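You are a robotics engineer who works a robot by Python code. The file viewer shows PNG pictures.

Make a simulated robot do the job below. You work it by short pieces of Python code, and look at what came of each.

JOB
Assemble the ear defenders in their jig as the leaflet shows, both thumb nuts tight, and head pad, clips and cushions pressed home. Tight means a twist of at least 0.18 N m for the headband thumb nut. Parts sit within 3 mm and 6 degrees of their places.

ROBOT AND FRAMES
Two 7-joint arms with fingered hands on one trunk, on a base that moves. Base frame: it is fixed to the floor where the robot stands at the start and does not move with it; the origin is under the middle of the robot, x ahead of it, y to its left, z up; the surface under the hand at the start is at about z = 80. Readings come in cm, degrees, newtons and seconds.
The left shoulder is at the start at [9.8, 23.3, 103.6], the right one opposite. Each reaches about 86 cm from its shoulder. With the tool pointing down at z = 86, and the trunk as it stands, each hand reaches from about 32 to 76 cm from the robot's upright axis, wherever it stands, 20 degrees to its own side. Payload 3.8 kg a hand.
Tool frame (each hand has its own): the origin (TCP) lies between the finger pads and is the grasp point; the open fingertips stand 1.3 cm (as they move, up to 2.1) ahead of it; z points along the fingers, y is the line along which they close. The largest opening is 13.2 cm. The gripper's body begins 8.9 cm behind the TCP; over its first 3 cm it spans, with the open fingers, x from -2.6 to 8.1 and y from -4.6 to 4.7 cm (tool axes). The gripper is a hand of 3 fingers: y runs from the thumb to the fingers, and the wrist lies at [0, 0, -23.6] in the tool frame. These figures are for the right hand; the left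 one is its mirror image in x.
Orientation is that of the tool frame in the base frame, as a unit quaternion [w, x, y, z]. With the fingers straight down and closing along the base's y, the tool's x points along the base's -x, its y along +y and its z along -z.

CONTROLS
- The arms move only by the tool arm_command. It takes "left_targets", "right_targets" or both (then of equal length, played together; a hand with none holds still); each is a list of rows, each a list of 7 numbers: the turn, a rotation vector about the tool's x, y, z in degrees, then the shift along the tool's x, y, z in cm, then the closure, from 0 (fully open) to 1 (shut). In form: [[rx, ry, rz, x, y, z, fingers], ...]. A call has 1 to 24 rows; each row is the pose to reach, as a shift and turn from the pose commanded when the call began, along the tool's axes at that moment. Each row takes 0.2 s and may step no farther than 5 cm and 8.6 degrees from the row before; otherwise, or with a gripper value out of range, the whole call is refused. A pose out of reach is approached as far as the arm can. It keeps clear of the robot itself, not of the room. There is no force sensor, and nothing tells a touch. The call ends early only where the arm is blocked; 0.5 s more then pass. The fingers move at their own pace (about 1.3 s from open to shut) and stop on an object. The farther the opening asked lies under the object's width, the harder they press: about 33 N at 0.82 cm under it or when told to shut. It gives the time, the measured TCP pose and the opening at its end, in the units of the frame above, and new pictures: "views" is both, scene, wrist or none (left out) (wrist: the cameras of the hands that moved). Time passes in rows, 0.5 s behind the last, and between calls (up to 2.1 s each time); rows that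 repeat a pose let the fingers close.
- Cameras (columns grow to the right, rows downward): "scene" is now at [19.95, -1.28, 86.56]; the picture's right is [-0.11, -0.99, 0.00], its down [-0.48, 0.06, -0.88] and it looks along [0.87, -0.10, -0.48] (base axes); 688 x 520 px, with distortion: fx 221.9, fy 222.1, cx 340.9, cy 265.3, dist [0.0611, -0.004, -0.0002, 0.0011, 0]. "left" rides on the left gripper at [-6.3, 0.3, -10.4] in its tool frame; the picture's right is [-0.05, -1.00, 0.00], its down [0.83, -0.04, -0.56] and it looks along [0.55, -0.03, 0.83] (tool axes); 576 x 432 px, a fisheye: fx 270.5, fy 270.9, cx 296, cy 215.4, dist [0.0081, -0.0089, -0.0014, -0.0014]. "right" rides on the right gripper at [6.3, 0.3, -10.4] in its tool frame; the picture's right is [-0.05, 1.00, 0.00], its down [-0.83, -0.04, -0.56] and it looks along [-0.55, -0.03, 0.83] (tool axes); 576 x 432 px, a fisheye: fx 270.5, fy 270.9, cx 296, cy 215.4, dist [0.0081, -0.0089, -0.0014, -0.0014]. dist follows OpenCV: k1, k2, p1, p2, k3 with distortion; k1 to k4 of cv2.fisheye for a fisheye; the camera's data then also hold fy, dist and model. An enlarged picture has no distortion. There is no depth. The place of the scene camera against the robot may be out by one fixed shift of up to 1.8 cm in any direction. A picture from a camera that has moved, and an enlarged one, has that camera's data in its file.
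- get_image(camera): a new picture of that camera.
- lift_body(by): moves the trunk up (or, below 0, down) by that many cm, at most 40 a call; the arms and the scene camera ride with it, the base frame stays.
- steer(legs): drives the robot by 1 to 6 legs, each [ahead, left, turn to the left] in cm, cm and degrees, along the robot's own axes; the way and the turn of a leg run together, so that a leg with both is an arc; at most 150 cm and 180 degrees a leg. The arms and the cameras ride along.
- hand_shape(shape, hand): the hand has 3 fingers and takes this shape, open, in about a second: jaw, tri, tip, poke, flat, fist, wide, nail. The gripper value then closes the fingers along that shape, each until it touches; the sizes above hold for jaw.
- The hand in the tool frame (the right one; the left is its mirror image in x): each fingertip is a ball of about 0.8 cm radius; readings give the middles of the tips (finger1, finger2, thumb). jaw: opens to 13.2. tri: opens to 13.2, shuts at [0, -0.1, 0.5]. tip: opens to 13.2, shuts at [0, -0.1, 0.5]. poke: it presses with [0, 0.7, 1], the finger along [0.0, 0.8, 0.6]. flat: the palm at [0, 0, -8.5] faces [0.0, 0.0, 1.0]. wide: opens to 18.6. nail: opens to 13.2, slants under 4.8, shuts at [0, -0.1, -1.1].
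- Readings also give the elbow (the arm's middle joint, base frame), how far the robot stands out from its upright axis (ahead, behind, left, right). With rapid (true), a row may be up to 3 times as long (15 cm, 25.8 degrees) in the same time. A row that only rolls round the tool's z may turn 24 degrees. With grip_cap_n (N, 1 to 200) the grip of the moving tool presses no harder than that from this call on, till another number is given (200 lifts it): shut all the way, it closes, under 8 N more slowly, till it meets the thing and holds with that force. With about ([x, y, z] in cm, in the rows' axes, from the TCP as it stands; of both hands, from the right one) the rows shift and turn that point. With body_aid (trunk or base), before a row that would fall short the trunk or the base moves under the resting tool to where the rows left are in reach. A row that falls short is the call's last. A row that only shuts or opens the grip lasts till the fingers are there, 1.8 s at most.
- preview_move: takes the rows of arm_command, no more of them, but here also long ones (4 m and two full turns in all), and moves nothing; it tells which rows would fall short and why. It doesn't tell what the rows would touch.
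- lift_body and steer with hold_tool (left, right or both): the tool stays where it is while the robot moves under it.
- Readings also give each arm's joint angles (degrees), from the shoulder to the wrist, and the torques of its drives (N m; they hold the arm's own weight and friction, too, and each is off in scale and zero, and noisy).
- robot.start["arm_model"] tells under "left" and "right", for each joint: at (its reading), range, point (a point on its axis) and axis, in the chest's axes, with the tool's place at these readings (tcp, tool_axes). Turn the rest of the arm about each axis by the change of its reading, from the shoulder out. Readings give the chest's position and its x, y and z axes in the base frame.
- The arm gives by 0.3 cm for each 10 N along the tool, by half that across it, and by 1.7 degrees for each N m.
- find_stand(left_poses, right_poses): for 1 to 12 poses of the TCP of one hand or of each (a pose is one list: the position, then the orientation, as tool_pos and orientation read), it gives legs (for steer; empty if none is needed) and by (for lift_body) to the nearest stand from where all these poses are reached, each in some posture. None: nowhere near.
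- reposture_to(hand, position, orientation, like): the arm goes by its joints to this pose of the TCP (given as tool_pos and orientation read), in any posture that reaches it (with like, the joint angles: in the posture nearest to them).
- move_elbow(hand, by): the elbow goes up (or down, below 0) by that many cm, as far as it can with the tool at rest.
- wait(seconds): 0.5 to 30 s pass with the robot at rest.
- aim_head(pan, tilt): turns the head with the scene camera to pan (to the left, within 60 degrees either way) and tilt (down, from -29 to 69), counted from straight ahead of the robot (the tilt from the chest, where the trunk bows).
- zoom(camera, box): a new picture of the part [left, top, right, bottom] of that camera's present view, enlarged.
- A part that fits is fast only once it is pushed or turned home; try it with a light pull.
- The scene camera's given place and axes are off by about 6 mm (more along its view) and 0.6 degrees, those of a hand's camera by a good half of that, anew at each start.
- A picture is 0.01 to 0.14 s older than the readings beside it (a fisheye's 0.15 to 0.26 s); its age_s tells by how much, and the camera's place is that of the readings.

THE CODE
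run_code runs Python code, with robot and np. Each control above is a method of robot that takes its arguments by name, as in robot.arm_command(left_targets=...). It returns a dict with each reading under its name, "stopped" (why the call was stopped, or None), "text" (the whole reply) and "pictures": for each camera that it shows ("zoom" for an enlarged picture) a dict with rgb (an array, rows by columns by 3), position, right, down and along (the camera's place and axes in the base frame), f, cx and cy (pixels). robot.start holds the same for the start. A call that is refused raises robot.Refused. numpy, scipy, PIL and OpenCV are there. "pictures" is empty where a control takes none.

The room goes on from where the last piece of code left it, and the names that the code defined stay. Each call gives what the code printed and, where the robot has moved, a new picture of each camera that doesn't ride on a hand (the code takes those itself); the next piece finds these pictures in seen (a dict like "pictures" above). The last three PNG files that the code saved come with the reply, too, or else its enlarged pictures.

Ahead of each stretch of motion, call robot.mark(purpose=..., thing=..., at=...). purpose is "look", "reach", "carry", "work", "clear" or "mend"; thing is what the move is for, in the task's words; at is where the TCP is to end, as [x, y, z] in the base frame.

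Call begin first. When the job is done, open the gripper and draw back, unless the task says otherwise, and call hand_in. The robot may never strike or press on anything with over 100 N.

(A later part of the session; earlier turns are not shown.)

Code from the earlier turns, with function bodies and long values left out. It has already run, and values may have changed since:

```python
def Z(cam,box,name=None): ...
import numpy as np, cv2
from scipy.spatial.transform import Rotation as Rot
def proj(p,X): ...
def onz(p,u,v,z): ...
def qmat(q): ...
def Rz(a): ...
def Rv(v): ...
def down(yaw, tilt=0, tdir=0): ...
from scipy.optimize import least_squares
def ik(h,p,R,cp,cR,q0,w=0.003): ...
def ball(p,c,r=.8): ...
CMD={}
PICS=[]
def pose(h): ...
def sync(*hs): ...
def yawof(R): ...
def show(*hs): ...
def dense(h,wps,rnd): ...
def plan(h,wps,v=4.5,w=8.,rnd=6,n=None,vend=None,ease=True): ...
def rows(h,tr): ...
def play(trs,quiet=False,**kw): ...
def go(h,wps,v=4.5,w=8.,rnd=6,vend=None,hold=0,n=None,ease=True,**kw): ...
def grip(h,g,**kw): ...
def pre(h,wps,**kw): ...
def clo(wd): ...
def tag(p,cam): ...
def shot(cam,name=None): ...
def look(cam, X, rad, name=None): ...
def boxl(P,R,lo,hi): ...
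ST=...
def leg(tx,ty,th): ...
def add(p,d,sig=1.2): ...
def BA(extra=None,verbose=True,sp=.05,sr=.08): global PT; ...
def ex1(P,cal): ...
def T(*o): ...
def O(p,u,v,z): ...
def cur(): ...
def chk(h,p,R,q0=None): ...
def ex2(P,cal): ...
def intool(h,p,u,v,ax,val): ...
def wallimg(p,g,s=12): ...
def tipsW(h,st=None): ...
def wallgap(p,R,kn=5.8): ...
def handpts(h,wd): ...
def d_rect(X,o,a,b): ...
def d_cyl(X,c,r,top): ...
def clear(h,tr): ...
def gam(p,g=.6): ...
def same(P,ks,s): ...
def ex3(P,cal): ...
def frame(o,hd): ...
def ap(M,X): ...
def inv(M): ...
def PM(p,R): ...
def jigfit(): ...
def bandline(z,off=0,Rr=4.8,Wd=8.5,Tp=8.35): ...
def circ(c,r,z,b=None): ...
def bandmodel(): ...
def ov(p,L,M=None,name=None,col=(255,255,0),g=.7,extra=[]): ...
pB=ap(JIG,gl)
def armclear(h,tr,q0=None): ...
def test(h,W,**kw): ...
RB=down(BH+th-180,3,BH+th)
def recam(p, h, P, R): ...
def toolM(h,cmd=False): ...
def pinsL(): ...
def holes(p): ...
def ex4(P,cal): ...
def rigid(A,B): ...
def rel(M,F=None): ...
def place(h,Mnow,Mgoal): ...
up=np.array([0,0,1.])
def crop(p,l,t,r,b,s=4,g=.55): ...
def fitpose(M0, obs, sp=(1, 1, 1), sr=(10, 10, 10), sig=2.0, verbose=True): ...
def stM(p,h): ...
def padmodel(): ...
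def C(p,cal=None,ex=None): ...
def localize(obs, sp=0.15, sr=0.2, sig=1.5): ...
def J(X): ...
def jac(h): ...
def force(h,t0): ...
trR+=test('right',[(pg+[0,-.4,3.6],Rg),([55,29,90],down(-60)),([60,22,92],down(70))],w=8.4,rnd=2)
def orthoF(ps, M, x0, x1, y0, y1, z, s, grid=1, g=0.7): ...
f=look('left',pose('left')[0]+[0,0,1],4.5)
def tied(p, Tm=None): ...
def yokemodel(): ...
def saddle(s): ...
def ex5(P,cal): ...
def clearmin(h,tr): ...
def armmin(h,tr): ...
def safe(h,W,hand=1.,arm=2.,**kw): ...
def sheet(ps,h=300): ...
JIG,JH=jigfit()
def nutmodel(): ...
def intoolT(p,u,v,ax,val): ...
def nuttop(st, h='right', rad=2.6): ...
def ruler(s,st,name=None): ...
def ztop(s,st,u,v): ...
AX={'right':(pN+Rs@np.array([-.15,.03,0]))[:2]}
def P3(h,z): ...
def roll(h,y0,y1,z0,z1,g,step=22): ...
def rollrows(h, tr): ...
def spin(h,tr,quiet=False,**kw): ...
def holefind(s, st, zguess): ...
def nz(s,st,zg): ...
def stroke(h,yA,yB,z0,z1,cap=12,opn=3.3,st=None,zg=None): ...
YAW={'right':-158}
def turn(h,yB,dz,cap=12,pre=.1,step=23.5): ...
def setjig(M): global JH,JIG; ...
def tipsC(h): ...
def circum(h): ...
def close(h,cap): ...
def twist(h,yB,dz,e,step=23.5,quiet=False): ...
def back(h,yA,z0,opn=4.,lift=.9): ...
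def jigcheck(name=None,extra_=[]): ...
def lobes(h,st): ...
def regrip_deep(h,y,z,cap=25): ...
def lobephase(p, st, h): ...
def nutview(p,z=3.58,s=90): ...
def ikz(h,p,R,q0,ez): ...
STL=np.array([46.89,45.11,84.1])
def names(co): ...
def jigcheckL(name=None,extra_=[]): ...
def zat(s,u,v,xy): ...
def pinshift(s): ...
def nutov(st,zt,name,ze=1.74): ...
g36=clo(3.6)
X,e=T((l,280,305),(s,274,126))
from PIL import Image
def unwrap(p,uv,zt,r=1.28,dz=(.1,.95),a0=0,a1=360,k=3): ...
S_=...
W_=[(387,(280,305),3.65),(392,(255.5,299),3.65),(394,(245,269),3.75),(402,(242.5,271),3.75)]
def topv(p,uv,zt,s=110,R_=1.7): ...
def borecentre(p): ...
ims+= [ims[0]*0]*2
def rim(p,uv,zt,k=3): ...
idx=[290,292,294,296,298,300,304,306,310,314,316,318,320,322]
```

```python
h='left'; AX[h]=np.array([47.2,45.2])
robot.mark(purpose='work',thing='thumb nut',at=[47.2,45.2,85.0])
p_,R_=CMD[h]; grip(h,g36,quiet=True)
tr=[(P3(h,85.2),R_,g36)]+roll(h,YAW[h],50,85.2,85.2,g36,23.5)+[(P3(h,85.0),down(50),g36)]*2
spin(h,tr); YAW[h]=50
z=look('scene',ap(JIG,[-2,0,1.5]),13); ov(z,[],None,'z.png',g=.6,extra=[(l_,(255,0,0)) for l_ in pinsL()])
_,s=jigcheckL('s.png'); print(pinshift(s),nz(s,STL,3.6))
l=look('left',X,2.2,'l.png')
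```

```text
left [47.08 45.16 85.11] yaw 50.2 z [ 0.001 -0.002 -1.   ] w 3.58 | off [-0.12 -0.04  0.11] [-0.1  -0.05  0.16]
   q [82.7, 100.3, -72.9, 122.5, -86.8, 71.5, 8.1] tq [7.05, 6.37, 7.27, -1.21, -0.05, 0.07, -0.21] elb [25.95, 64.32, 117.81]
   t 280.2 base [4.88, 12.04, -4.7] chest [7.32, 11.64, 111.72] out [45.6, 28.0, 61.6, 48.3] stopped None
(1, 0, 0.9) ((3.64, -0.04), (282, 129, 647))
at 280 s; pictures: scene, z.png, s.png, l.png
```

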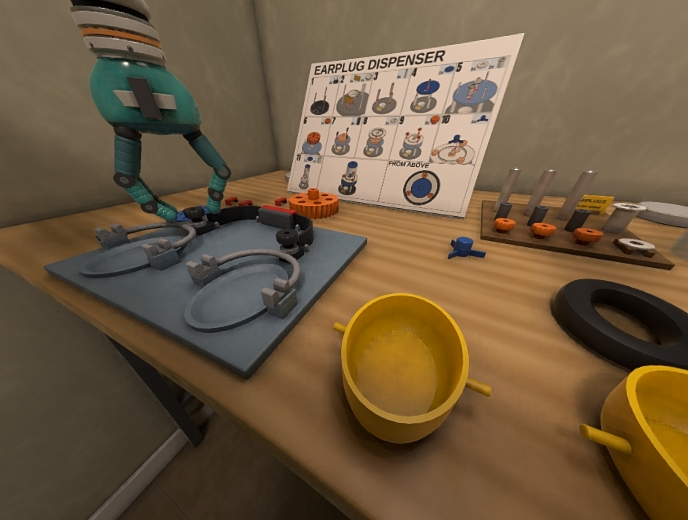

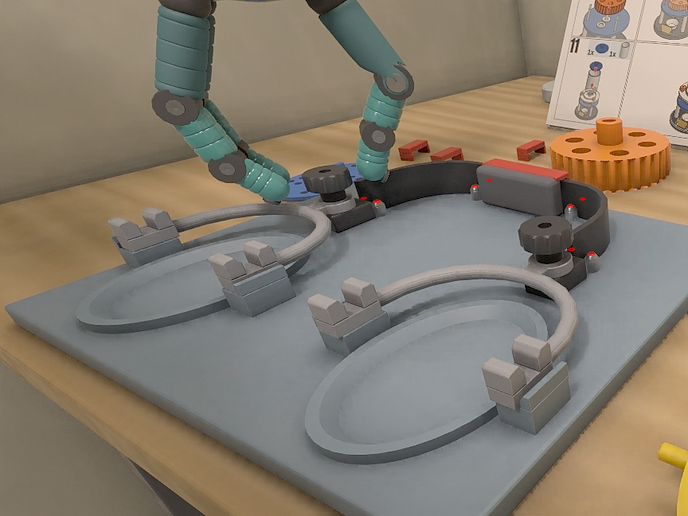

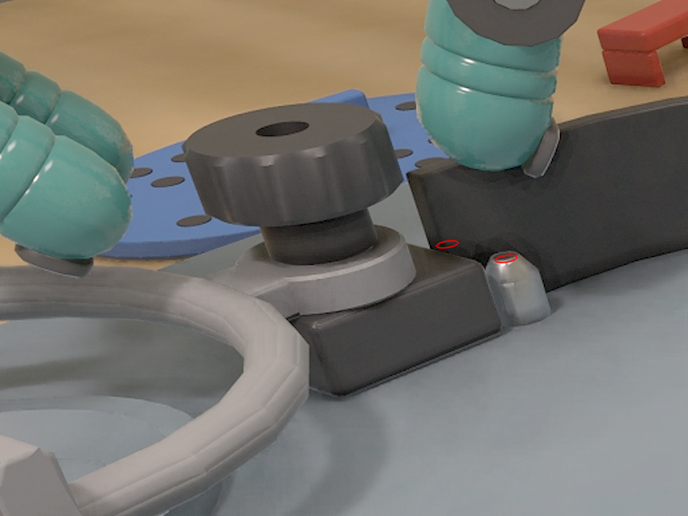

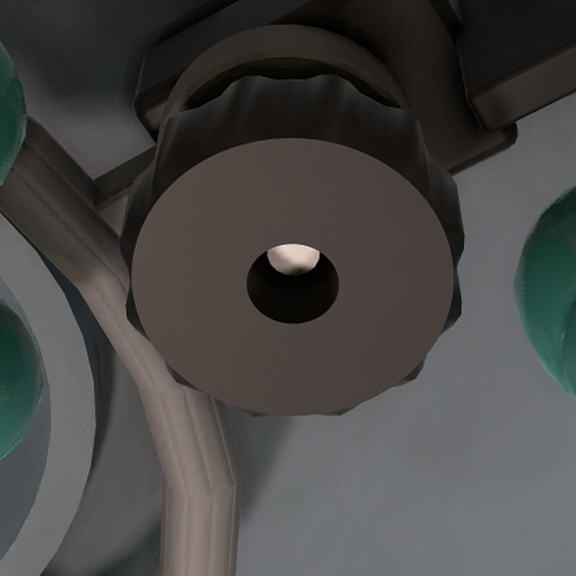

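```python
h='left'; e=close(h,40); print(ST['left_joint torques'])
PL=[look('left',X,2.2)]
for i,yB in enumerate((36,21,6,-9,-24)):
    twist(h,yB,(.12,.04,.02,.01,.01)[i],e*.6,step=15,quiet=True); print(ST['left_joint torques'],ST['left_fingertips'],ST['left_tool_pos'])
    PL.append(look('left',X,2.2))
    ft=np.array(ST['left_fingertips'])
    if ST['left_joint torques'][6]<-.47 or abs(ft[0,1]-ft[1,1])>.75: break
_,s=jigcheckL('s.png'); print(pinshift(s))
Image.fromarray(np.vstack([rim(p_,borecentre(p_),3.64) for p_ in PL])).save('u2.png')
```

```text
grip centre [-0.03  0.03] r 1.88 [[-1.26, 1.45, 0.53], [1.11, 1.52, 0.45], [-0.07, -1.85, 0.42]]
[6.51, 6.89, 7.08, -0.85, -0.11, -0.01, -0.18]
   j7 torque before -0.18 now -0.30 centre [-0.03  0.04]
[5.79, 7.1, 6.38, -0.02, 0.08, 0.03, -0.3] [[-1.26, 1.45, 0.53], [1.27, 1.39, 0.39], [-0.06, -1.83, 0.35]] [47.04, 45.23, 85.09]
   j7 torque before -0.30 now -0.56 centre [-0.01 -0.03]
[4.98, 7.32, 5.75, 0.68, 0.04, 0.61, -0.56] [[-1.2, 1.33, 0.41], [1.18, 1.33, 0.33], [-0.06, -1.83, 0.35]] [47.21, 45.15, 84.96]
(2, 0, 0.96)
at 283 s; pictures: scene, s.png, u2.png
```

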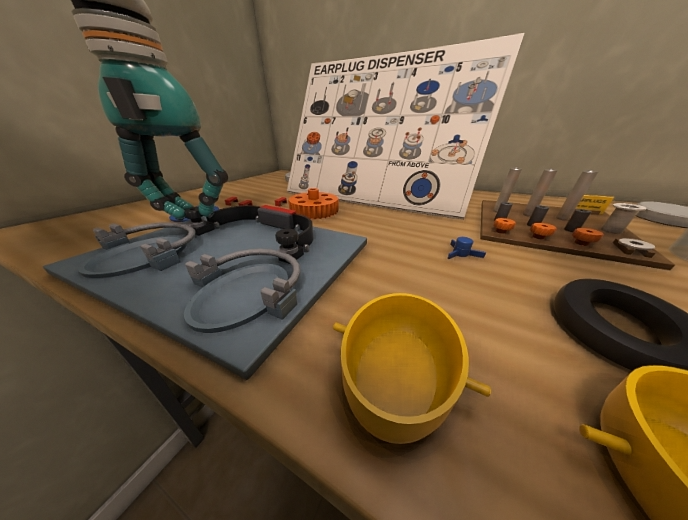

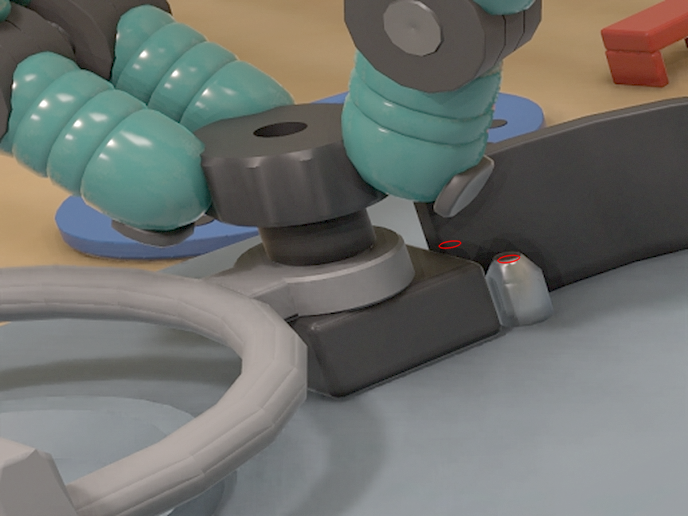

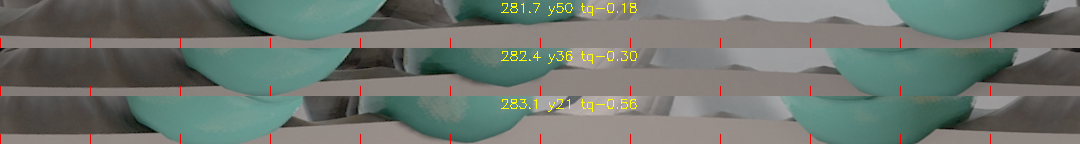

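```python
sA=look('scene',[34.3,13.7,82.5],7.5,'sA.png'); r=shot('right','r.png'); sB=look('scene',[32.8,-1.3,82.5],7.5,'sB.png')
print(C(sA)['position'])
```

```text
[23.97726453 13.96919603 95.53770789]
at 283 s; pictures: sA.png, r.png, sB.png
```

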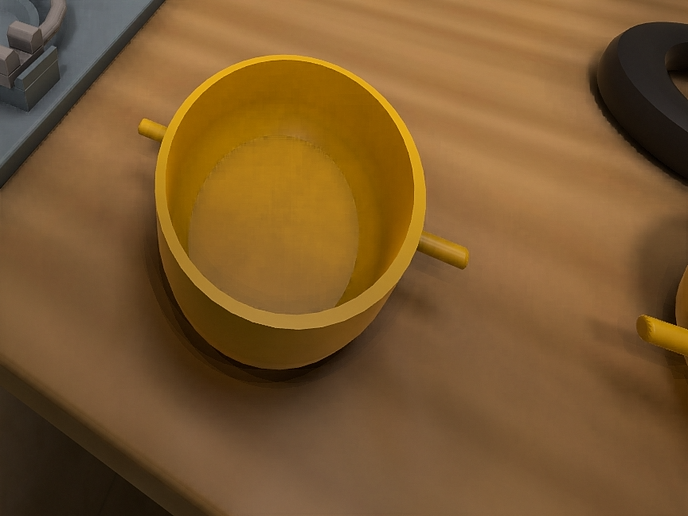

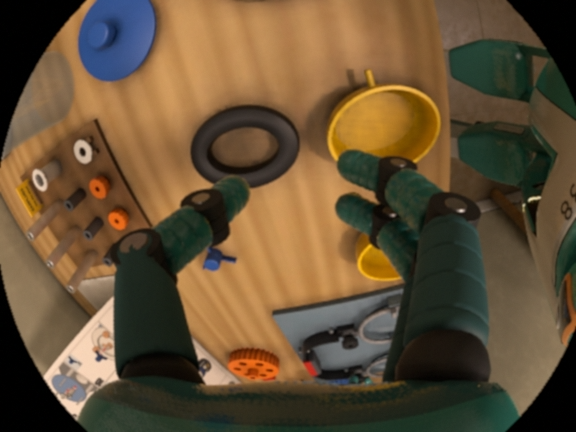

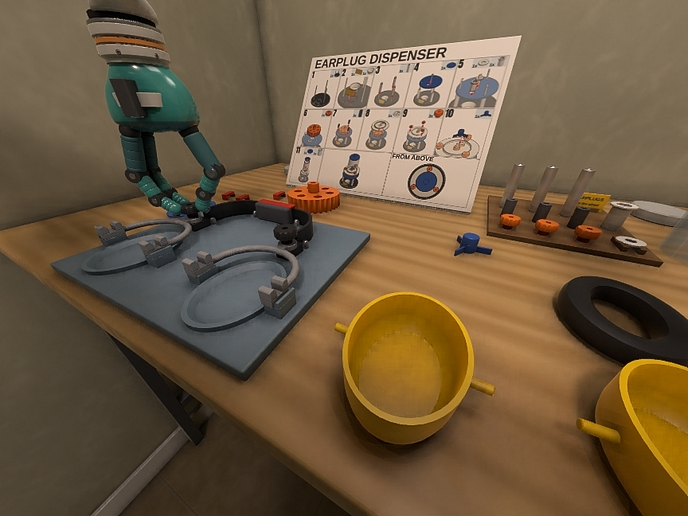

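```python
def ell(a,b,z,n=72,t0=0,t1=360):
    t=np.radians(np.linspace(t0,t1,n)); return np.c_[a*np.cos(t),b*np.sin(t),np.full(n,z)]
def fitell(obs,x0,free,extra=None,verbose=True):
    # obs: (picture, pixels on a level ellipse); x = cx, cy, heading, a, b, z
    x0=np.array(x0,float); cs=[(C(p),np.array(U,float)) for p,U in obs]
    def f(y):
        x=x0.copy(); x[free]=y; out=[]
        for c,U in cs:
            P=np.array([onz(c,u,v,x[5]) for u,v in U]); Q=(P-np.array([x[0],x[1],x[5]]))@Rz(x[2]); k=np.hypot(Q[:,0]/x[3],Q[:,1]/x[4]); out.append((k-1)*np.hypot(Q[:,0],Q[:,1])/k)
        if extra: out.append(extra(x))
        return np.concatenate(out)
    s_=least_squares(f,x0[free]); x=x0.copy(); x[free]=s_.x
    if verbose: print('ell',x.round(2),'rms %.3f'%np.sqrt((s_.fun**2).mean()))
    return x
UA=[(283,55),(330,62),(380,92),(415,145),(426,200),(417,250),(390,290),(345,320),(295,329),(245,319),(195,283),(165,235),(155,185),(162,140),(190,98),(235,65)]
xa=fitell([(sA,UA)],[34.3,13.7,-12,5,3.85,83.8],[0,1,2,3,4])
for zp in (81.7,82,82.3): a_,b_=O(sA,142,126,zp),O(sA,466,258,zp); print(zp,a_,b_,(a_+b_)/2,np.linalg.norm(a_-b_),np.degrees(np.arctan2(*(a_-b_)[1::-1]))-90)
rB=look('right',[32.8,-1.3,82.5],7.5,'rB.png')
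def cupmodel(): return [ell(5,3.85,3.8),ell(4.7,3.55,3.8),np.array([[0,3.8,2.],[0,5.3,2.]]),np.array([[0,-3.8,2.],[0,-5.3,2.]])]
ov(sA,cupmodel(),frame([xa[0],xa[1],80],xa[2]),'sA.png')
```

```text
ell [34.31 13.47 -8.72  4.85  3.66 83.8 ] rms 0.022
81.7 [35.63 18.7  81.7 ] [34.19  8.19 81.7 ] [34.91  13.445 81.7  ] 10.608190232080117 -7.801653943045906
82 [35.38 18.59 82.  ] [33.97  8.32 82.  ] [34.675 13.455 82.   ] 10.366339759047067 -7.8174409037673485
82.3 [35.13 18.49 82.3 ] [33.75  8.44 82.3 ] [34.44  13.465 82.3  ] 10.144303820371311 -7.818585083473394
at 283 s; pictures: rB.png, sA.png
```

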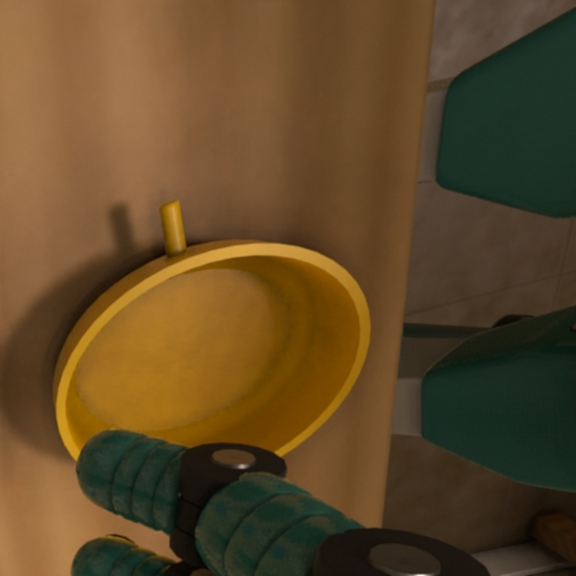

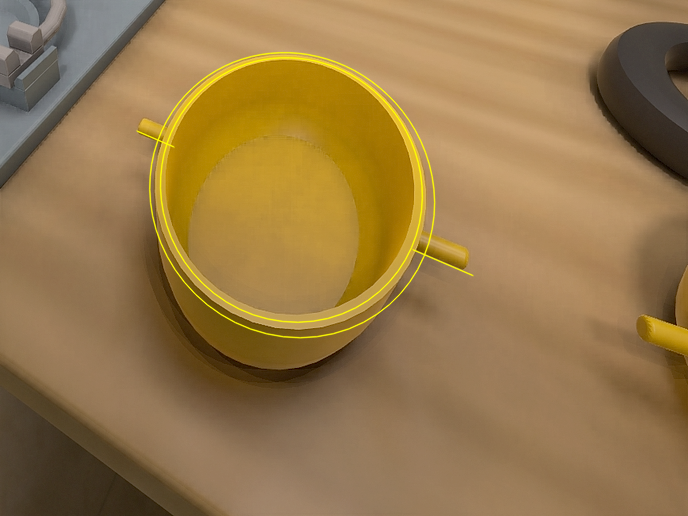

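```python
sB=Z('scene',[548,345,688,520],'sB.png')
rA=look('right',[34.3,13.5,82.5],6,'rA.png')
```

```text
at 283 s; pictures: sB.png, rA.png
```

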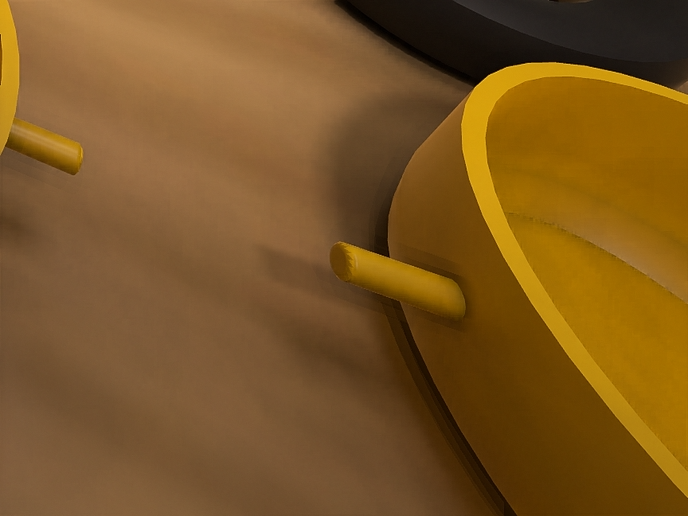

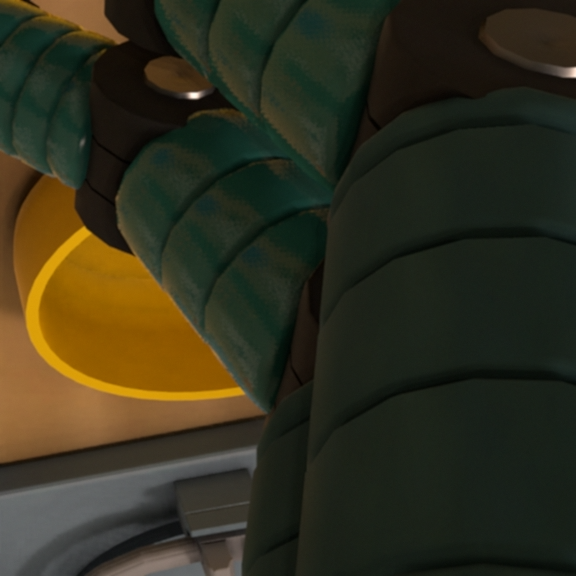

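```python
UB=[(250,240),(300,247),(345,272),(368,310),(369,345),(350,395),(315,435),(290,455),(200,249),(150,272),(100,312),(65,365),(55,405),(62,440)]
UBs=[(540,62),(600,68),(680,93),(500,70),(472,92),(461,130),(470,190),(500,255),(545,325),(620,425),(680,490)]
UAr=[(80,228),(50,258),(30,295),(27,325),(45,360),(90,388),(160,400),(230,397)]
cA,cB,cBs,cAr=C(sA),C(rB),C(sB),C(rA)
def f(x):
    A_,B_=x[0:3],x[3:6]; a,b,zr,zp,Lp=x[6:11]; out=[]
    for c,U,P in ((cA,UA,A_),(cAr,UAr,A_),(cB,UB,B_),(cBs,UBs,B_)):
        Q=(np.array([onz(c,u,v,zr) for u,v in U])-np.array([P[0],P[1],zr]))@Rz(P[2]); k=np.hypot(Q[:,0]/a,Q[:,1]/b); out.append((k-1)*np.hypot(Q[:,0],Q[:,1])/k)
    for c,uv,P,sg in ((cA,(142,126),A_,1),(cA,(466,258),A_,-1),(cB,(170,203),B_,-1),(cBs,(342,261),B_,1)):
        out.append((onz(c,*uv,zp)-(np.array([P[0],P[1],zp])+Rz(P[2])@np.array([0,sg*Lp,0])))[:2]*1.5)
    return np.concatenate(out)
s_=least_squares(f,[34.3,13.5,-8,32.8,-1.3,-10,5,3.8,83.7,82.2,5.2]); xc=s_.x; print(xc.round(2),np.sqrt((s_.fun**2).mean()))
```

```text
Traceback (most recent call last):
  File "code174", line 5, in <module>
    cA,cB,cBs,cAr=C(sA),C(rB),C(sB),C(rA)
                              ~^^^^
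  File "code58", line 4, in C
    if ex is None and cal is None and not p.get('fixed'): ex=EX.get((p['cam'],p['st']['t']))
                                                                     ~^^^^^^^
KeyError: 'cam'
at 283 s; pictures: none, as the robot has not moved
```

```python
sB=tag(sB,'scene')
cA,cB,cBs,cAr=C(sA),C(rB),C(sB),C(rA)
def fc(x):
    A_,B_=x[0:3],x[3:6]; a,b,zr,zp,Lp=x[6:11]; out=[]
    for c,U,P in ((cA,UA,A_),(cAr,UAr,A_),(cB,UB,B_),(cBs,UBs,B_)):
        Q=(np.array([onz(c,u,v,zr) for u,v in U])-np.array([P[0],P[1],zr]))@Rz(P[2]); k=np.hypot(Q[:,0]/a,Q[:,1]/b); out.append((k-1)*np.hypot(Q[:,0],Q[:,1])/k)
    for c,uv,P,sg in ((cA,(142,126),A_,1),(cA,(466,258),A_,-1),(cB,(170,203),B_,-1),(cBs,(342,261),B_,1)):
        out.append((onz(c,*uv,zp)-(np.array([P[0],P[1],zp])+Rz(P[2])@np.array([0,sg*Lp,0])))[:2]*1.5)
    return np.concatenate(out)
s_=least_squares(fc,[34.3,13.5,-8,32.8,-1.3,-10,5,3.8,83.7,82.2,5.2]); xc=s_.x; print(xc.round(2),np.sqrt((s_.fun**2).mean())); print(s_.fun.round(2))
```

```text
[34.64 13.48 -7.72 33.19 -0.72 -3.67  5.    3.86 83.45 82.03  5.18] 0.058244932069244866
[-0.09 -0.   -0.   -0.08 -0.07 -0.04 -0.05 -0.03 -0.01  0.01 -0.02 -0.05
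 -0.05 -0.05 -0.17 -0.13 -0.07 -0.06 -0.04  0.    0.04  0.08  0.05  0.07
  0.06 -0.02 -0.04  0.    0.03  0.09  0.1   0.13  0.09  0.07  0.06  0.04
  0.09  0.08  0.01  0.   -0.08  0.01  0.    0.    0.03  0.02 -0.    0.02
 -0.02  0.03 -0.05  0.01 -0.02  0.03 -0.04 -0.03 -0.01]
at 283 s; pictures: none, as the robot has not moved
```

```python
CA=frame([34.64,13.48,80.0],-7.7); CB=frame([33.19,-.72,80.0],-3.7)
def cupmodel(): return [ell(5,3.86,3.45),ell(4.7,3.56,3.45),np.array([[0,3.8,2.03],[0,5.2,2.03]]),np.array([[0,-3.8,2.03],[0,-5.2,2.03]])]
def prev(h,poses):
    p0,Rr=CMD[h]; rw=[]
    for p,R,gg in poses: rw.append([float(v) for v in np.r_[np.degrees(Rot.from_matrix(Rr.T@R).as_rotvec()),Rr.T@(np.array(p)-p0),gg]])
    print(robot.preview_move(**{h+'_targets':rw})['text'])
SL=ap(JIG,[-7.55,8.5,0]); SR=ap(JIG,[-7.6,-8.5,0]); print(SL,SR)
gc=clo(10.8)
prev('left',[(P3('left',90),down(21),g36),(np.array([35,15,89]),down(40),gc),(np.array([34.64,13.48,83.6]),down(40),gc)])
prev('right',[(np.array([33.2,-.7,88]),down(128),gc),(np.array([33.2,-.7,83.8]),down(128),gc),(np.array([35,2,90]),down(128),gc),(np.array([39,15,90]),down(125),gc),(SR+up*7,down(125),gc),(SR+up*3.8,down(125),gc)])
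chk('left',[34.64,13.48,83.6],down(40)); chk('left',SL+up*3.6,down(41)); chk('right',[33.2,-.7,83.8],down(128)); chk('right',SR+up*3.8,down(125))
```

```text
[39.07610899 46.00249893 80.98852957] [37.06233891 29.1221189  80.98847285]
every row is in reach
left fingertips at the last pose, as now bent (base frame): [[34.6, 15.2, 83.3], [32.8, 13.7, 83.3], [35.7, 12.1, 83.4]]
every row is in reach
right fingertips at the last pose, as now bent (base frame): [[35.5, 26.6, 84.4], [34.1, 28.5, 84.3], [39.5, 30.8, 84.5]]
ik [  97.   42.  -76.  133. -100.   89.   66.] err 0.00 elb [ 45.  41. 108.] sh-wr 30.1
ik [ 78. 112. -75. 138. -90.  64.   3.] err 0.00 elb [ 20.  65. 121.] sh-wr 27.9
ik [  90.   54.  -72.  141.   79.  -91. -117.] err 0.00 elb [ 36. -30. 107.] sh-wr 26.6
ik [ 110.    2.  -75.   85.   83.  -90. -114.] err 0.00 elb [ 40.  -1. 109.] sh-wr 49.6
at 283 s; pictures: scene
```

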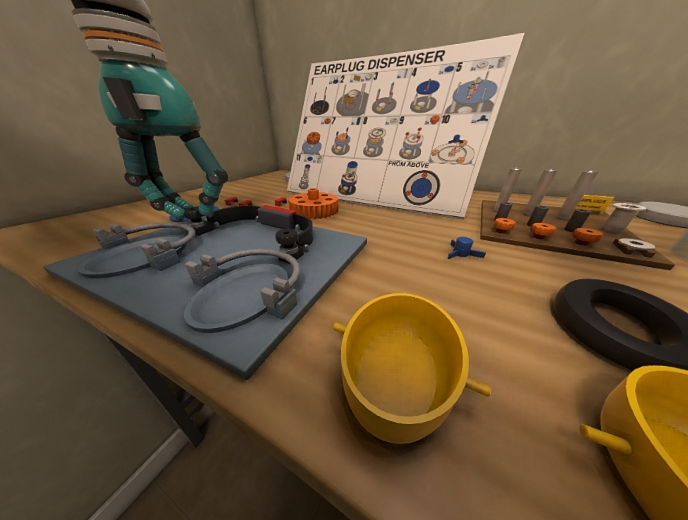

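```python
h='left'; robot.mark(purpose='clear',thing='thumb nut',at=[47.2,45.2,88.0])
p_,R_=CMD[h]; grip(h,g36,quiet=True)
pA=np.array([34.64,13.48,83.6]); RA=down(40)
W=[(p_+up*3.2,R_,g36),(np.array([43,36,90]),down(30),clo(7)),(pA+np.array([1,4,6]),RA,gc),(pA+up*3.6,RA,gc)]
tr=safe(h,W); print(len(tr))
robot.mark(purpose='reach',thing='ear cup',at=pA.tolist())
go(h,W,hold=2)
l=look('left',pA-up*.5,8); s=shot('scene')
ov(l,cupmodel(),CA,'l.png',col=(255,0,0)); 
s=look('scene',pA+up*.5,8); ov(s,cupmodel(),CA,'s.png',col=(255,0,0),extra=[(ball(s,t),(0,255,255)) for t in tipsC(h)]); print(ST['left_fingertips'])
```

```text
10 rows; clear {}
arm {} ikerr 0.00 q end [103.  44. -74. 134. -93.  89.  67.] q6/7 range [ 74. -22.] [89. 67.] elb [ 46.  41. 112.]
10
left [34.57 13.33 87.38] yaw 39.9 z [ 0.001  0.004 -1.   ] w 10.7 | off [-0.07 -0.15  0.18] [ 0.25 -0.03 -0.12]
   q [106.7, 44.6, -75.3, 134.6, -90.7, 87.5, 68.0] tq [10.64, 3.54, 6.8, 0.24, -0.24, -0.06, -0.19] elb [46.29, 40.83, 112.43]
   t 286.7 base [4.88, 12.04, -4.7] chest [7.66, 11.53, 110.96] out [45.0, 28.0, 38.9, 48.3] stopped None
[[-1.22, 6.24, 0.66], [1.16, 6.21, 0.52], [-0.03, -6.22, 0.42]]
at 287 s; pictures: scene, l.png, s.png
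```

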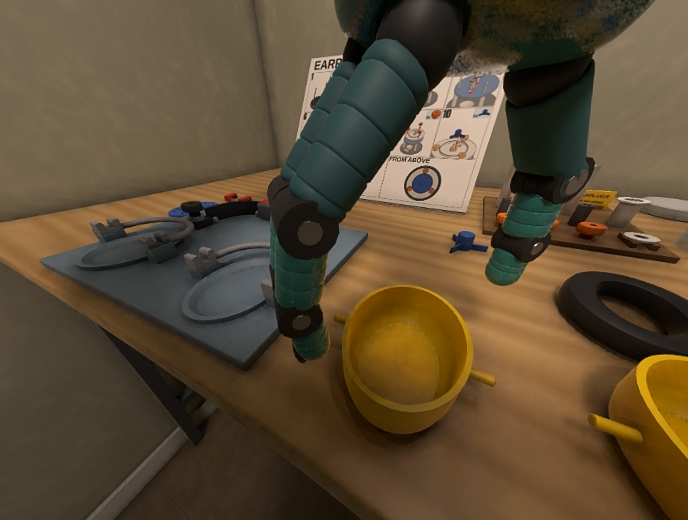

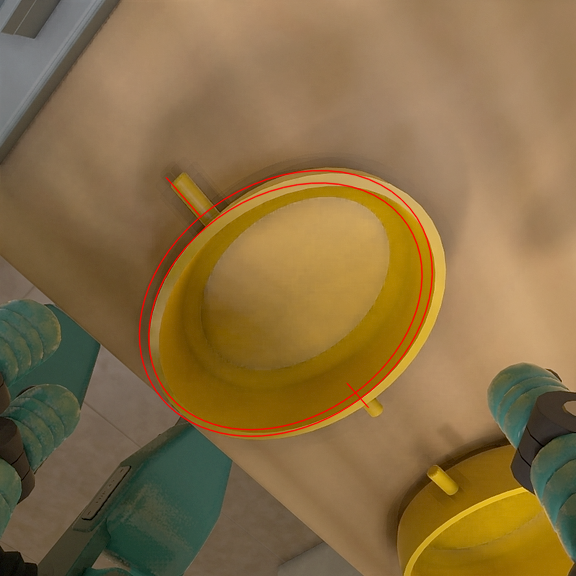

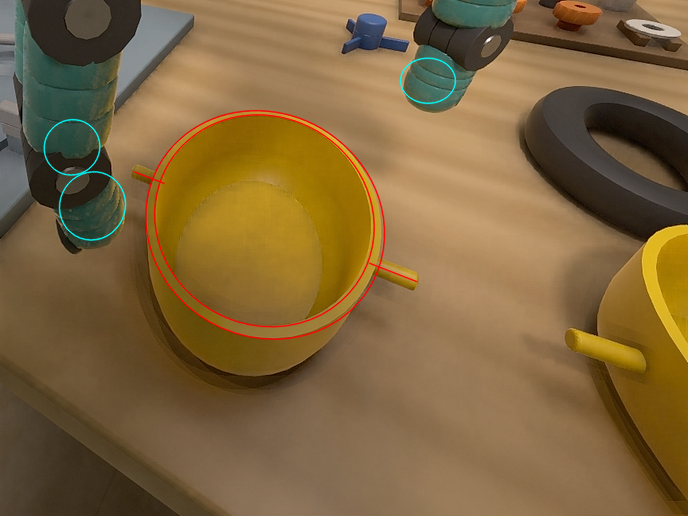

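```python
def fitcup(M0,rims,pins,cams=None,sp=(1,1,1),sr=(3,3,10),verbose=True):
    # rims: (camera, pixels on the outer rim); pins: (camera, side, pixel of the pin's end)
    E=ell(5,3.86,3.45,240); s0=np.r_[sp,sr]
    def mk(x): return M0@PM(x[:3],Rv(x[3:]))
    def f(x):
        M=mk(x); out=[]
        for c,U in rims:
            q=proj(c,ap(M,E)); U=np.array(U,float); d=np.linalg.norm(U[:,None]-q[None,:-1],axis=2); j=d.argmin(1); t=q[j+1]-q[j-1+(j==0)]; t/=np.linalg.norm(t,axis=1)[:,None]; w=U-q[j]; out.append((t[:,0]*w[:,1]-t[:,1]*w[:,0])/2)
        for c,sg,uv in pins: out.append((proj(c,ap(M,[0,5.18*sg,2.03]))-np.array(uv))/2)
        return np.r_[np.concatenate(out),x/s0]
    s_=least_squares(f,np.zeros(6)); sd=np.sqrt(np.diag(np.linalg.inv(s_.jac.T@s_.jac)))
    if verbose: print('cup fit',s_.x.round(2),'+-',sd.round(2),'rms px %.1f'%(2*np.sqrt((s_.fun[:-6]**2).mean())))
    return mk(s_.x)
Ul=[(345,171),(400,189),(435,230),(446,275),(432,335),(390,385),(330,425),(265,438),(205,425),(165,390),(150,335),(170,275),(215,222),(280,182)]
c=tied(l); M=fitcup(CA,[(c,Ul)],[(c,1,(180,178)),(c,-1,(377,412))],sr=(.5,.5,10)); print(M[:3,3].round(2))
```

```text
cup fit [ 0.29 -0.19 -0.05 -0.12  0.06 -0.47] +- [0.03 0.03 0.06 0.44 0.46 0.48] rms px 1.4
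[34.9  13.25 79.95]
at 287 s; pictures: none, as the robot has not moved
```

```python
h='left'; pA=np.array([34.88,13.27,83.55])
go(h,[(pA,RA,gc)],v=2.0,hold=0)
play({h:[(pA,RA,1.)]*2},grip_cap_n=9); print(ST['left_fingertips'])
l=look('left',pA,8); ov(l,cupmodel(),CA,'l.png',col=(255,0,0))
s=look('scene',pA-up*.5,8); ov(s,cupmodel(),CA,'s.png',col=(255,0,0),extra=[(ball(s,t),(0,255,255)) for t in tipsC(h)])
```

```text
left [34.76 13.18 83.6 ] yaw 39.9 z [-0.003  0.003 -1.   ] w 10.7 | off [-0.12 -0.09  0.05] [ 0.18  0.19 -0.12]
   q [102.3, 42.9, -80.0, 132.9, -97.9, 85.3, 67.3] tq [11.61, 3.64, 7.4, 0.64, 0.0, 0.05, -0.12] elb [45.64, 40.75, 110.09]
   t 288.1 base [4.88, 12.04, -4.7] chest [7.45, 11.57, 111.35] out [45.2, 28.0, 39.0, 48.3] stopped None
left [34.77 13.18 83.63] yaw 39.9 z [-0.001  0.002 -1.   ] w 7.59 | off [-0.11 -0.09  0.08] [ 0.11  0.04 -0.12]
   q [102.3, 42.9, -80.0, 133.0, -97.9, 85.3, 67.3] tq [11.28, 2.69, 6.75, 0.13, 0.04, -0.01, -0.21] elb [45.64, 40.75, 110.09]
   t 290.0 base [4.88, 12.04, -4.7] chest [7.44, 11.57, 111.35] out [45.2, 28.0, 39.1, 48.3] stopped None
[[-1.2, 4.22, 0.54], [1.18, 4.6, 0.43], [0.06, -5.15, 0.41]]
at 290 s; pictures: scene, l.png, s.png
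```

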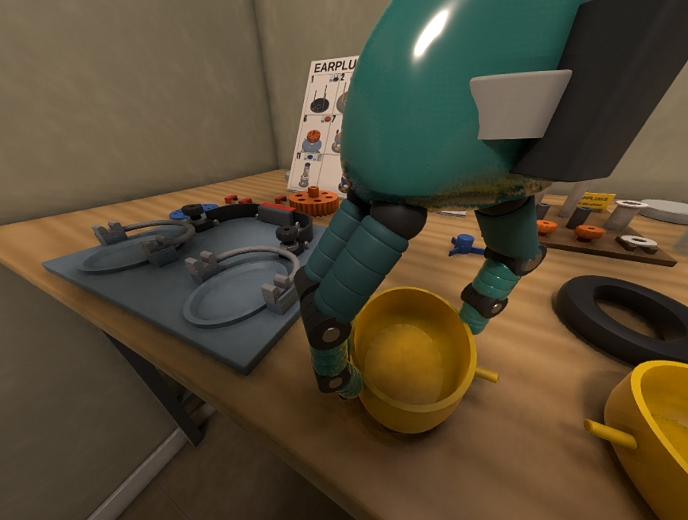

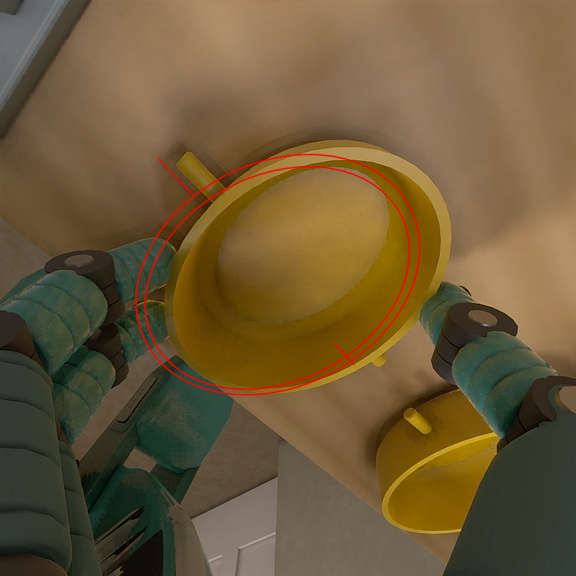

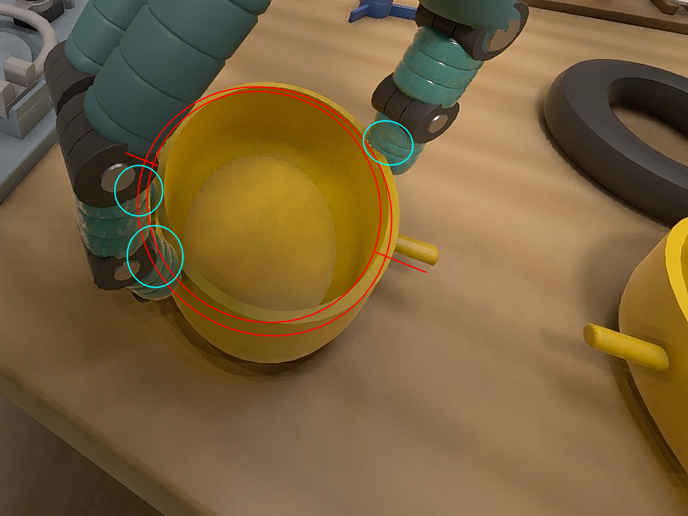

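```python
Ul=[(345,141),(400,156),(438,190),(451,235),(440,285),(405,335),(350,375),(280,393),(215,385),(178,355),(167,315),(185,240),(232,181),(290,149)]
Us=[(255,82),(300,88),(345,115),(380,160),(399,215),(392,255),(365,295),(320,319),(280,323),(235,313),(195,285),(158,185),(170,135),(205,97)]
c=tied(l); M1=fitcup(CA,[(c,Ul)],[(c,1,(185,158)),(c,-1,(381,364))],sr=(5,5,10)); print(M1[:3,3].round(2))
c2=C(s); M2=fitcup(CA,[(c2,Us)],[(c2,-1,(436,255))],sr=(5,5,10)); print(M2[:3,3].round(2))
print(ap(inv(toolM('left',True)),ap(M1,[0,0,3.45])).round(2))
z=look('left',ap(toolM('left'),[0,-4.6,.5]),2,'z1.png'); z=look('left',ap(toolM('left'),[0,4,.5]),2.5,'z2.png')
```

```text
cup fit [ 0.82 -0.43  0.04 -2.57  1.88  2.43] +- [0.05 0.05 0.05 0.89 1.15 0.54] rms px 1.5
[35.4  12.94 80.04]
cup fit [ 0.64 -0.29 -0.25 -0.53 -0.44  3.  ] +- [0.11 0.04 0.09 0.76 0.73 0.72] rms px 2.1
[35.24 13.11 79.75]
[-0.38 -0.56  0.06]
at 290 s; pictures: z1.png, z2.png
```

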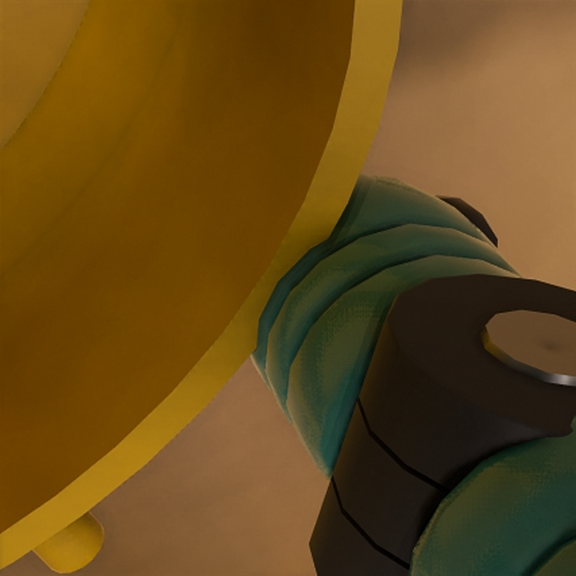

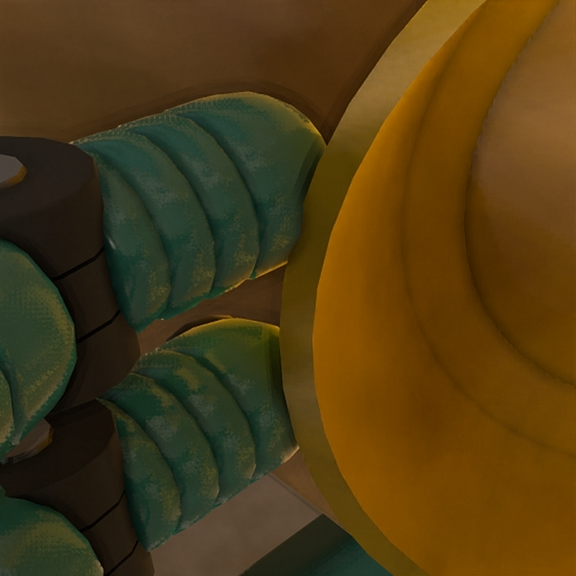

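```python
h='left'; MA=frame([35.37,12.97,80.04],-7.7+2.7)       # the cup, in the commanded frame
GL=frame(SL,JH)
pP,RP=place(h,MA,frame(SL+up*1.45+np.array([.15,.05,0]),JH)); print(pP,yawof(RP))
W=[(pA+up*5.5,RA,1.),(np.array([36,24,91]),RP,1.),(pP+np.array([-.3,-5,5]),RP,1.),(pP+up*3,RP,1.),(pP,RP,1.)]
trL=safe(h,W,v=4.0); nL=len(trL)
pB=np.array([33.19,-.72,83.8]); RB=down(128)
WR=[(np.array([37,-3,92]),down(105),clo(8)),(pB+up*3.8,RB,gc)]
trR=safe('right',WR,n=nL); print(nL,len(trR))
robot.mark(purpose='carry',thing='ear cup',at=(SL+up*3.5).tolist())
play({'left':trL+[trL[-1]]*2,'right':trR+[trR[-1]]*2}); print(ST['left_fingertips'])
l=look('left',SL+up*3,8); ov(l,cupmodel(),GL@PM(up*1.35,np.eye(3)),'l.png',col=(255,0,0),extra=[(l_,(255,0,0)) for l_ in pinsL()])
s=look('scene',SL+up*3,7.5); ov(s,cupmodel(),GL@PM(up*1.35,np.eye(3)),'s.png',col=(255,0,0))
r=look('right',pB-up*.5,8); ov(r,cupmodel(),CB,'r.png',col=(255,0,0))
```

```text
[38.74486552 46.36635355 85.94852957] 38.365482372727584
12 rows; clear {}
arm {} ikerr 0.53 q end [ 15.  69.  18. 136. -99. 112.  -3.] q6/7 range [86. -3.] [115.  67.] elb [18. 65. 99.]
Traceback (most recent call last):
  File "code181", line 6, in <module>
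    trL=safe(h,W,v=4.0); nL=len(trL)
  File "code86", line 14, in safe
    tr=test(h,W,**kw); a,e=armmin(h,tr); assert clearmin(h,tr)>=hand and a>=arm and e<.3,'not clear'; return tr
                                                ^^^^^^^^^^^^^^^^^^^^^^^^^^^^^^^^^^^^^^^^
AssertionError: not clear
at 290 s; pictures: none, as the robot has not moved
```

```python
h='left'
W=[(pA+up*5.0,RA,1.),(np.array([42,23,90]),RP,1.),(np.array([45,36,90]),RP,1.),(pP+np.array([1.5,-.5,3.6]),RP,1.),(pP+up*2,RP,1.),(pP,RP,1.)]
trL=test(h,W,v=4.0); nL=len(trL); print(armmin(h,trL))
prev(h,trL)
q=np.array(ST['left_joint angles'])
for p_,R_,_ in trL: q,e_,pts=ik(h,p_,R_,*cur(),q); print(p_.round(1),q.round(0),pts[3].round(0))
```

```text
13 rows; clear {}
arm {} ikerr 0.00 q end [ 86. 115. -79. 139. -87.  66.  -2.] q6/7 range [66. -3.] [87. 67.] elb [ 19.  65. 122.]
(np.float64(7.20015331597526), np.float64(0.00045395779505938216))
every row is in reach
left fingertips at the last pose, as now bent (base frame): [[37.0, 50.4, 85.5], [34.9, 49.2, 85.5], [41.8, 42.4, 85.6]]
[34.9 13.3 85.7] [104.  44. -78. 134. -94.  86.  67.] [ 46.  41. 112.]
[35.8 14.5 88.7] [107.  48. -74. 134. -89.  87.  64.] [ 45.  43. 114.]
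[38.  17.6 89.2] [105.  56. -73. 135. -88.  87.  56.] [ 44.  47. 114.]
[40.2 20.8 89.6] [103.  63. -72. 134. -86.  87.  48.] [ 42.  51. 115.]
[41.9 24.3 89.9] [102.  70. -71. 134. -86.  86.  40.] [ 40.  54. 115.]
[43.1 27.9 90. ] [100.  78. -71. 134. -85.  85.  32.] [ 37.  57. 116.]
[44.  31.7 90. ] [ 98.  85. -71. 133. -84.  83.  24.] [ 34.  60. 117.]
[44.2 35.5 90. ] [ 95.  92. -71. 133. -83.  81.  17.] [ 31.  62. 118.]
[43.4 39.3 89.8] [ 93. 100. -72. 134. -82.  79.  10.] [ 27.  64. 119.]
[41.7 42.8 89.7] [ 91. 108. -73. 136. -82.  75.   3.] [ 23.  65. 120.]
[40.1 45.8 89.3] [ 90. 115. -75. 137. -81.  72.  -3.] [ 19.  65. 122.]
[38.8 46.4 87.4] [ 87. 117. -78. 139. -85.  68.  -3.] [ 18.  65. 122.]
[38.7 46.4 85.9] [ 86. 115. -79. 139. -87.  66.  -2.] [ 19.  65. 122.]
at 290 s; pictures: scene
```

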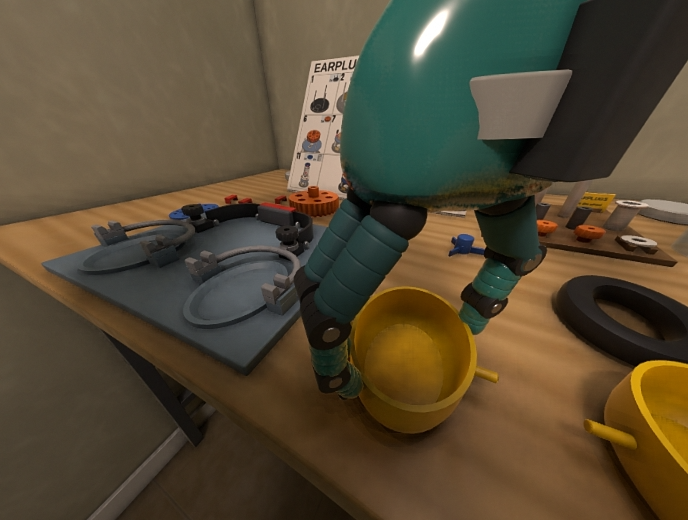

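```python
pB=np.array([33.19,-.72,83.8]); RB=down(128)
WR=[(np.array([37,-3,92]),down(105),clo(8)),(pB+up*3.8,RB,gc)]
trR=safe('right',WR,n=nL); print(nL,len(trR))
robot.mark(purpose='carry',thing='ear cup',at=(SL+up*3.5).tolist())
play({'left':trL+[trL[-1]]*2,'right':trR+[trR[-1]]*2}); print(ST['left_fingertips'])
l=look('left',SL+up*3,8); ov(l,cupmodel(),GL@PM(up*1.35,np.eye(3)),'l.png',col=(255,0,0),extra=[(l_,(255,0,0)) for l_ in pinsL()])
s=look('scene',SL+up*3,7.5); ov(s,cupmodel(),GL@PM(up*1.35,np.eye(3)),'s.png',col=(255,0,0))
r=look('right',pB-up*.5,8); ov(r,cupmodel(),CB,'r.png',col=(255,0,0))
```

```text
13 rows; clear {}
arm {} ikerr 0.00 q end [  93.   54.  -63.  142.   87.  -96. -116.] q6/7 range [ -98. -116.] [-96. -78.] elb [ 37. -30. 108.]
13 13
left [38.65 46.42 85.98] yaw 38.6 z [-0.001  0.004 -1.   ] w 7.44 | off [-0.09  0.05  0.03] [0.22 0.08 0.28]
   q [80.8, 115.5, -74.4, 138.9, -86.8, 65.8, -1.7] tq [3.6, 5.97, 6.1, -1.32, -0.16, -0.01, -0.16] elb [18.69, 65.16, 121.7]
right [33.25 -0.67 87.76] yaw 128.3 z [ 0.002  0.004 -1.   ] w 10.71 | off [0.06 0.05 0.16] [ 0.21 -0.1   0.3 ]
   q [92.4, 53.8, -62.9, 141.9, 87.5, -96.0, -115.8] tq [15.1, 1.77, 7.02, 0.47, 0.1, 0.04, 0.2] elb [36.68, -30.26, 108.41]
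   t 293.2 base [4.88, 12.04, -4.7] chest [7.44, 11.57, 111.33] out [41.8, 28.0, 62.1, 45.6] stopped None
[[-1.2, 4.22, 0.54], [1.21, 4.47, 0.49], [0.06, -5.15, 0.41]]
at 293 s; pictures: scene, l.png, s.png, r.png
```

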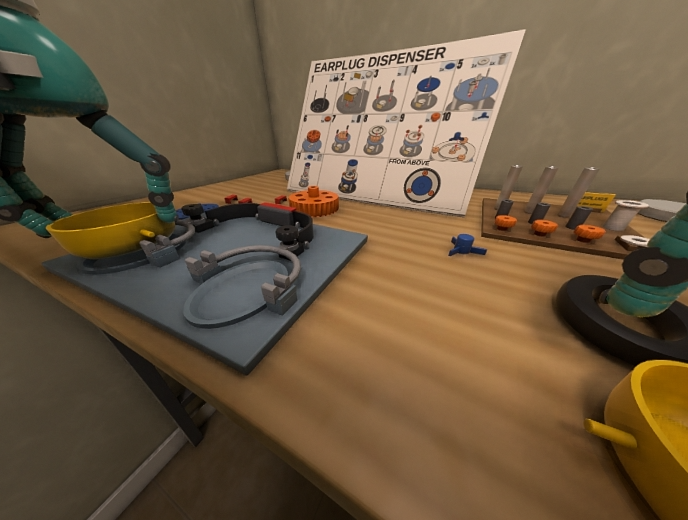

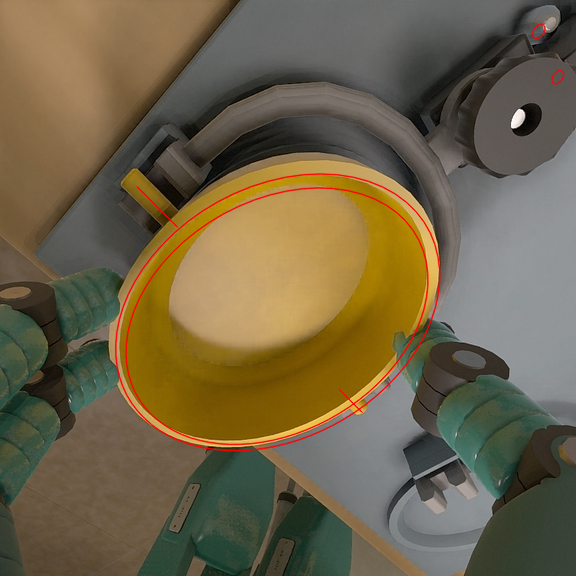

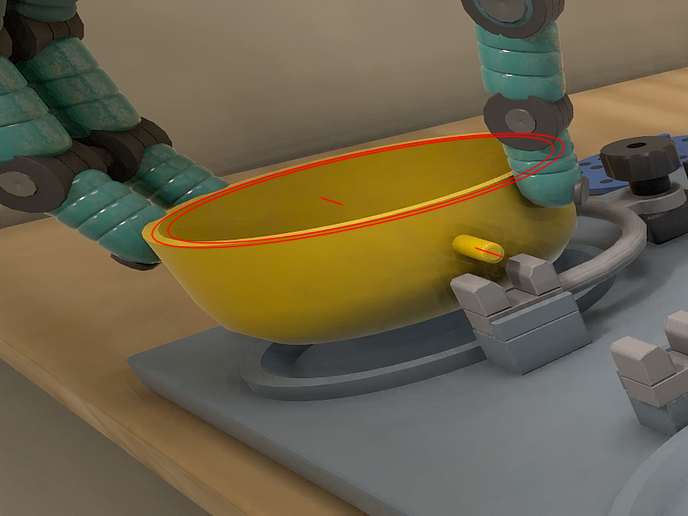

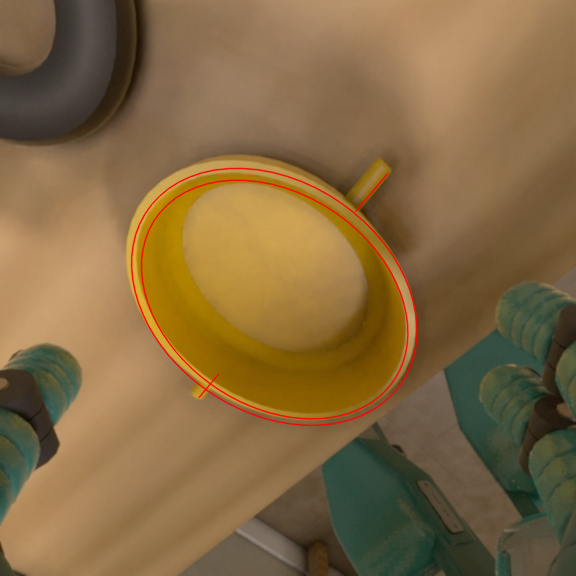

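```python
NL=np.array([STL[0],STL[1],JIG[2,3]+3.64])
localize([(l,'pLo',(550,21)),(l,NL,(527,118))],sp=.3,sr=.3,sig=2.5)
Ul=[(335,154),(385,167),(425,200),(440,250),(438,295),(330,422),(280,442),(225,449),(165,437),(122,400),(109,350),(120,290),(160,232),(205,193),(265,163)]
Us=[(143,233),(165,210),(230,185),(300,164),(400,142),(470,134),(200,251),(260,248),(350,231),(440,205),(500,184)]
M1=fitcup(GL@PM(up*1.35,np.eye(3)),[(C(l),Ul),(C(s),Us)],[(C(l),1,(131,178)),(C(l),-1,(360,411)),(C(s),-1,(495,252))],sr=(5,5,10))
print('pins in jig',[ap(inv(JIG)@M1,[0,k*4.67,2.03]).round(2) for k in (1,-1)],'bottom',ap(inv(JIG)@M1,[0,0,0]).round(2))
YL=JIG@frame([.3,8.52,1.2],0)
z1=look('scene',ap(YL,[-7.8,-4.67,1]),2.2); ov(z1,yokemodel(),YL,'z1.png',col=(255,0,0),extra=[(ap(M1,l_),(0,255,255)) for l_ in cupmodel()])
z2=look('left',ap(YL,[-7.8,4.67,1]),2.2); ov(z2,yokemodel(),YL,'z2.png',col=(255,0,0),extra=[(ap(M1,l_),(0,255,255)) for l_ in cupmodel()])
```

```text
loc ('left', 293.2) [-0.21  0.   -0.14 -0.    0.07 -0.03] res [0.7 0.6]
cup fit [-0.06  0.28  0.    0.27  0.05  0.63] +- [0.02 0.02 0.02 0.28 0.35 0.35] rms px 3.0
pins in jig [array([-7.66, 13.44,  3.4 ]), array([-7.56,  4.1 ,  3.36])] bottom [-7.61  8.78  1.35]
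at 293 s; pictures: z1.png, z2.png
```

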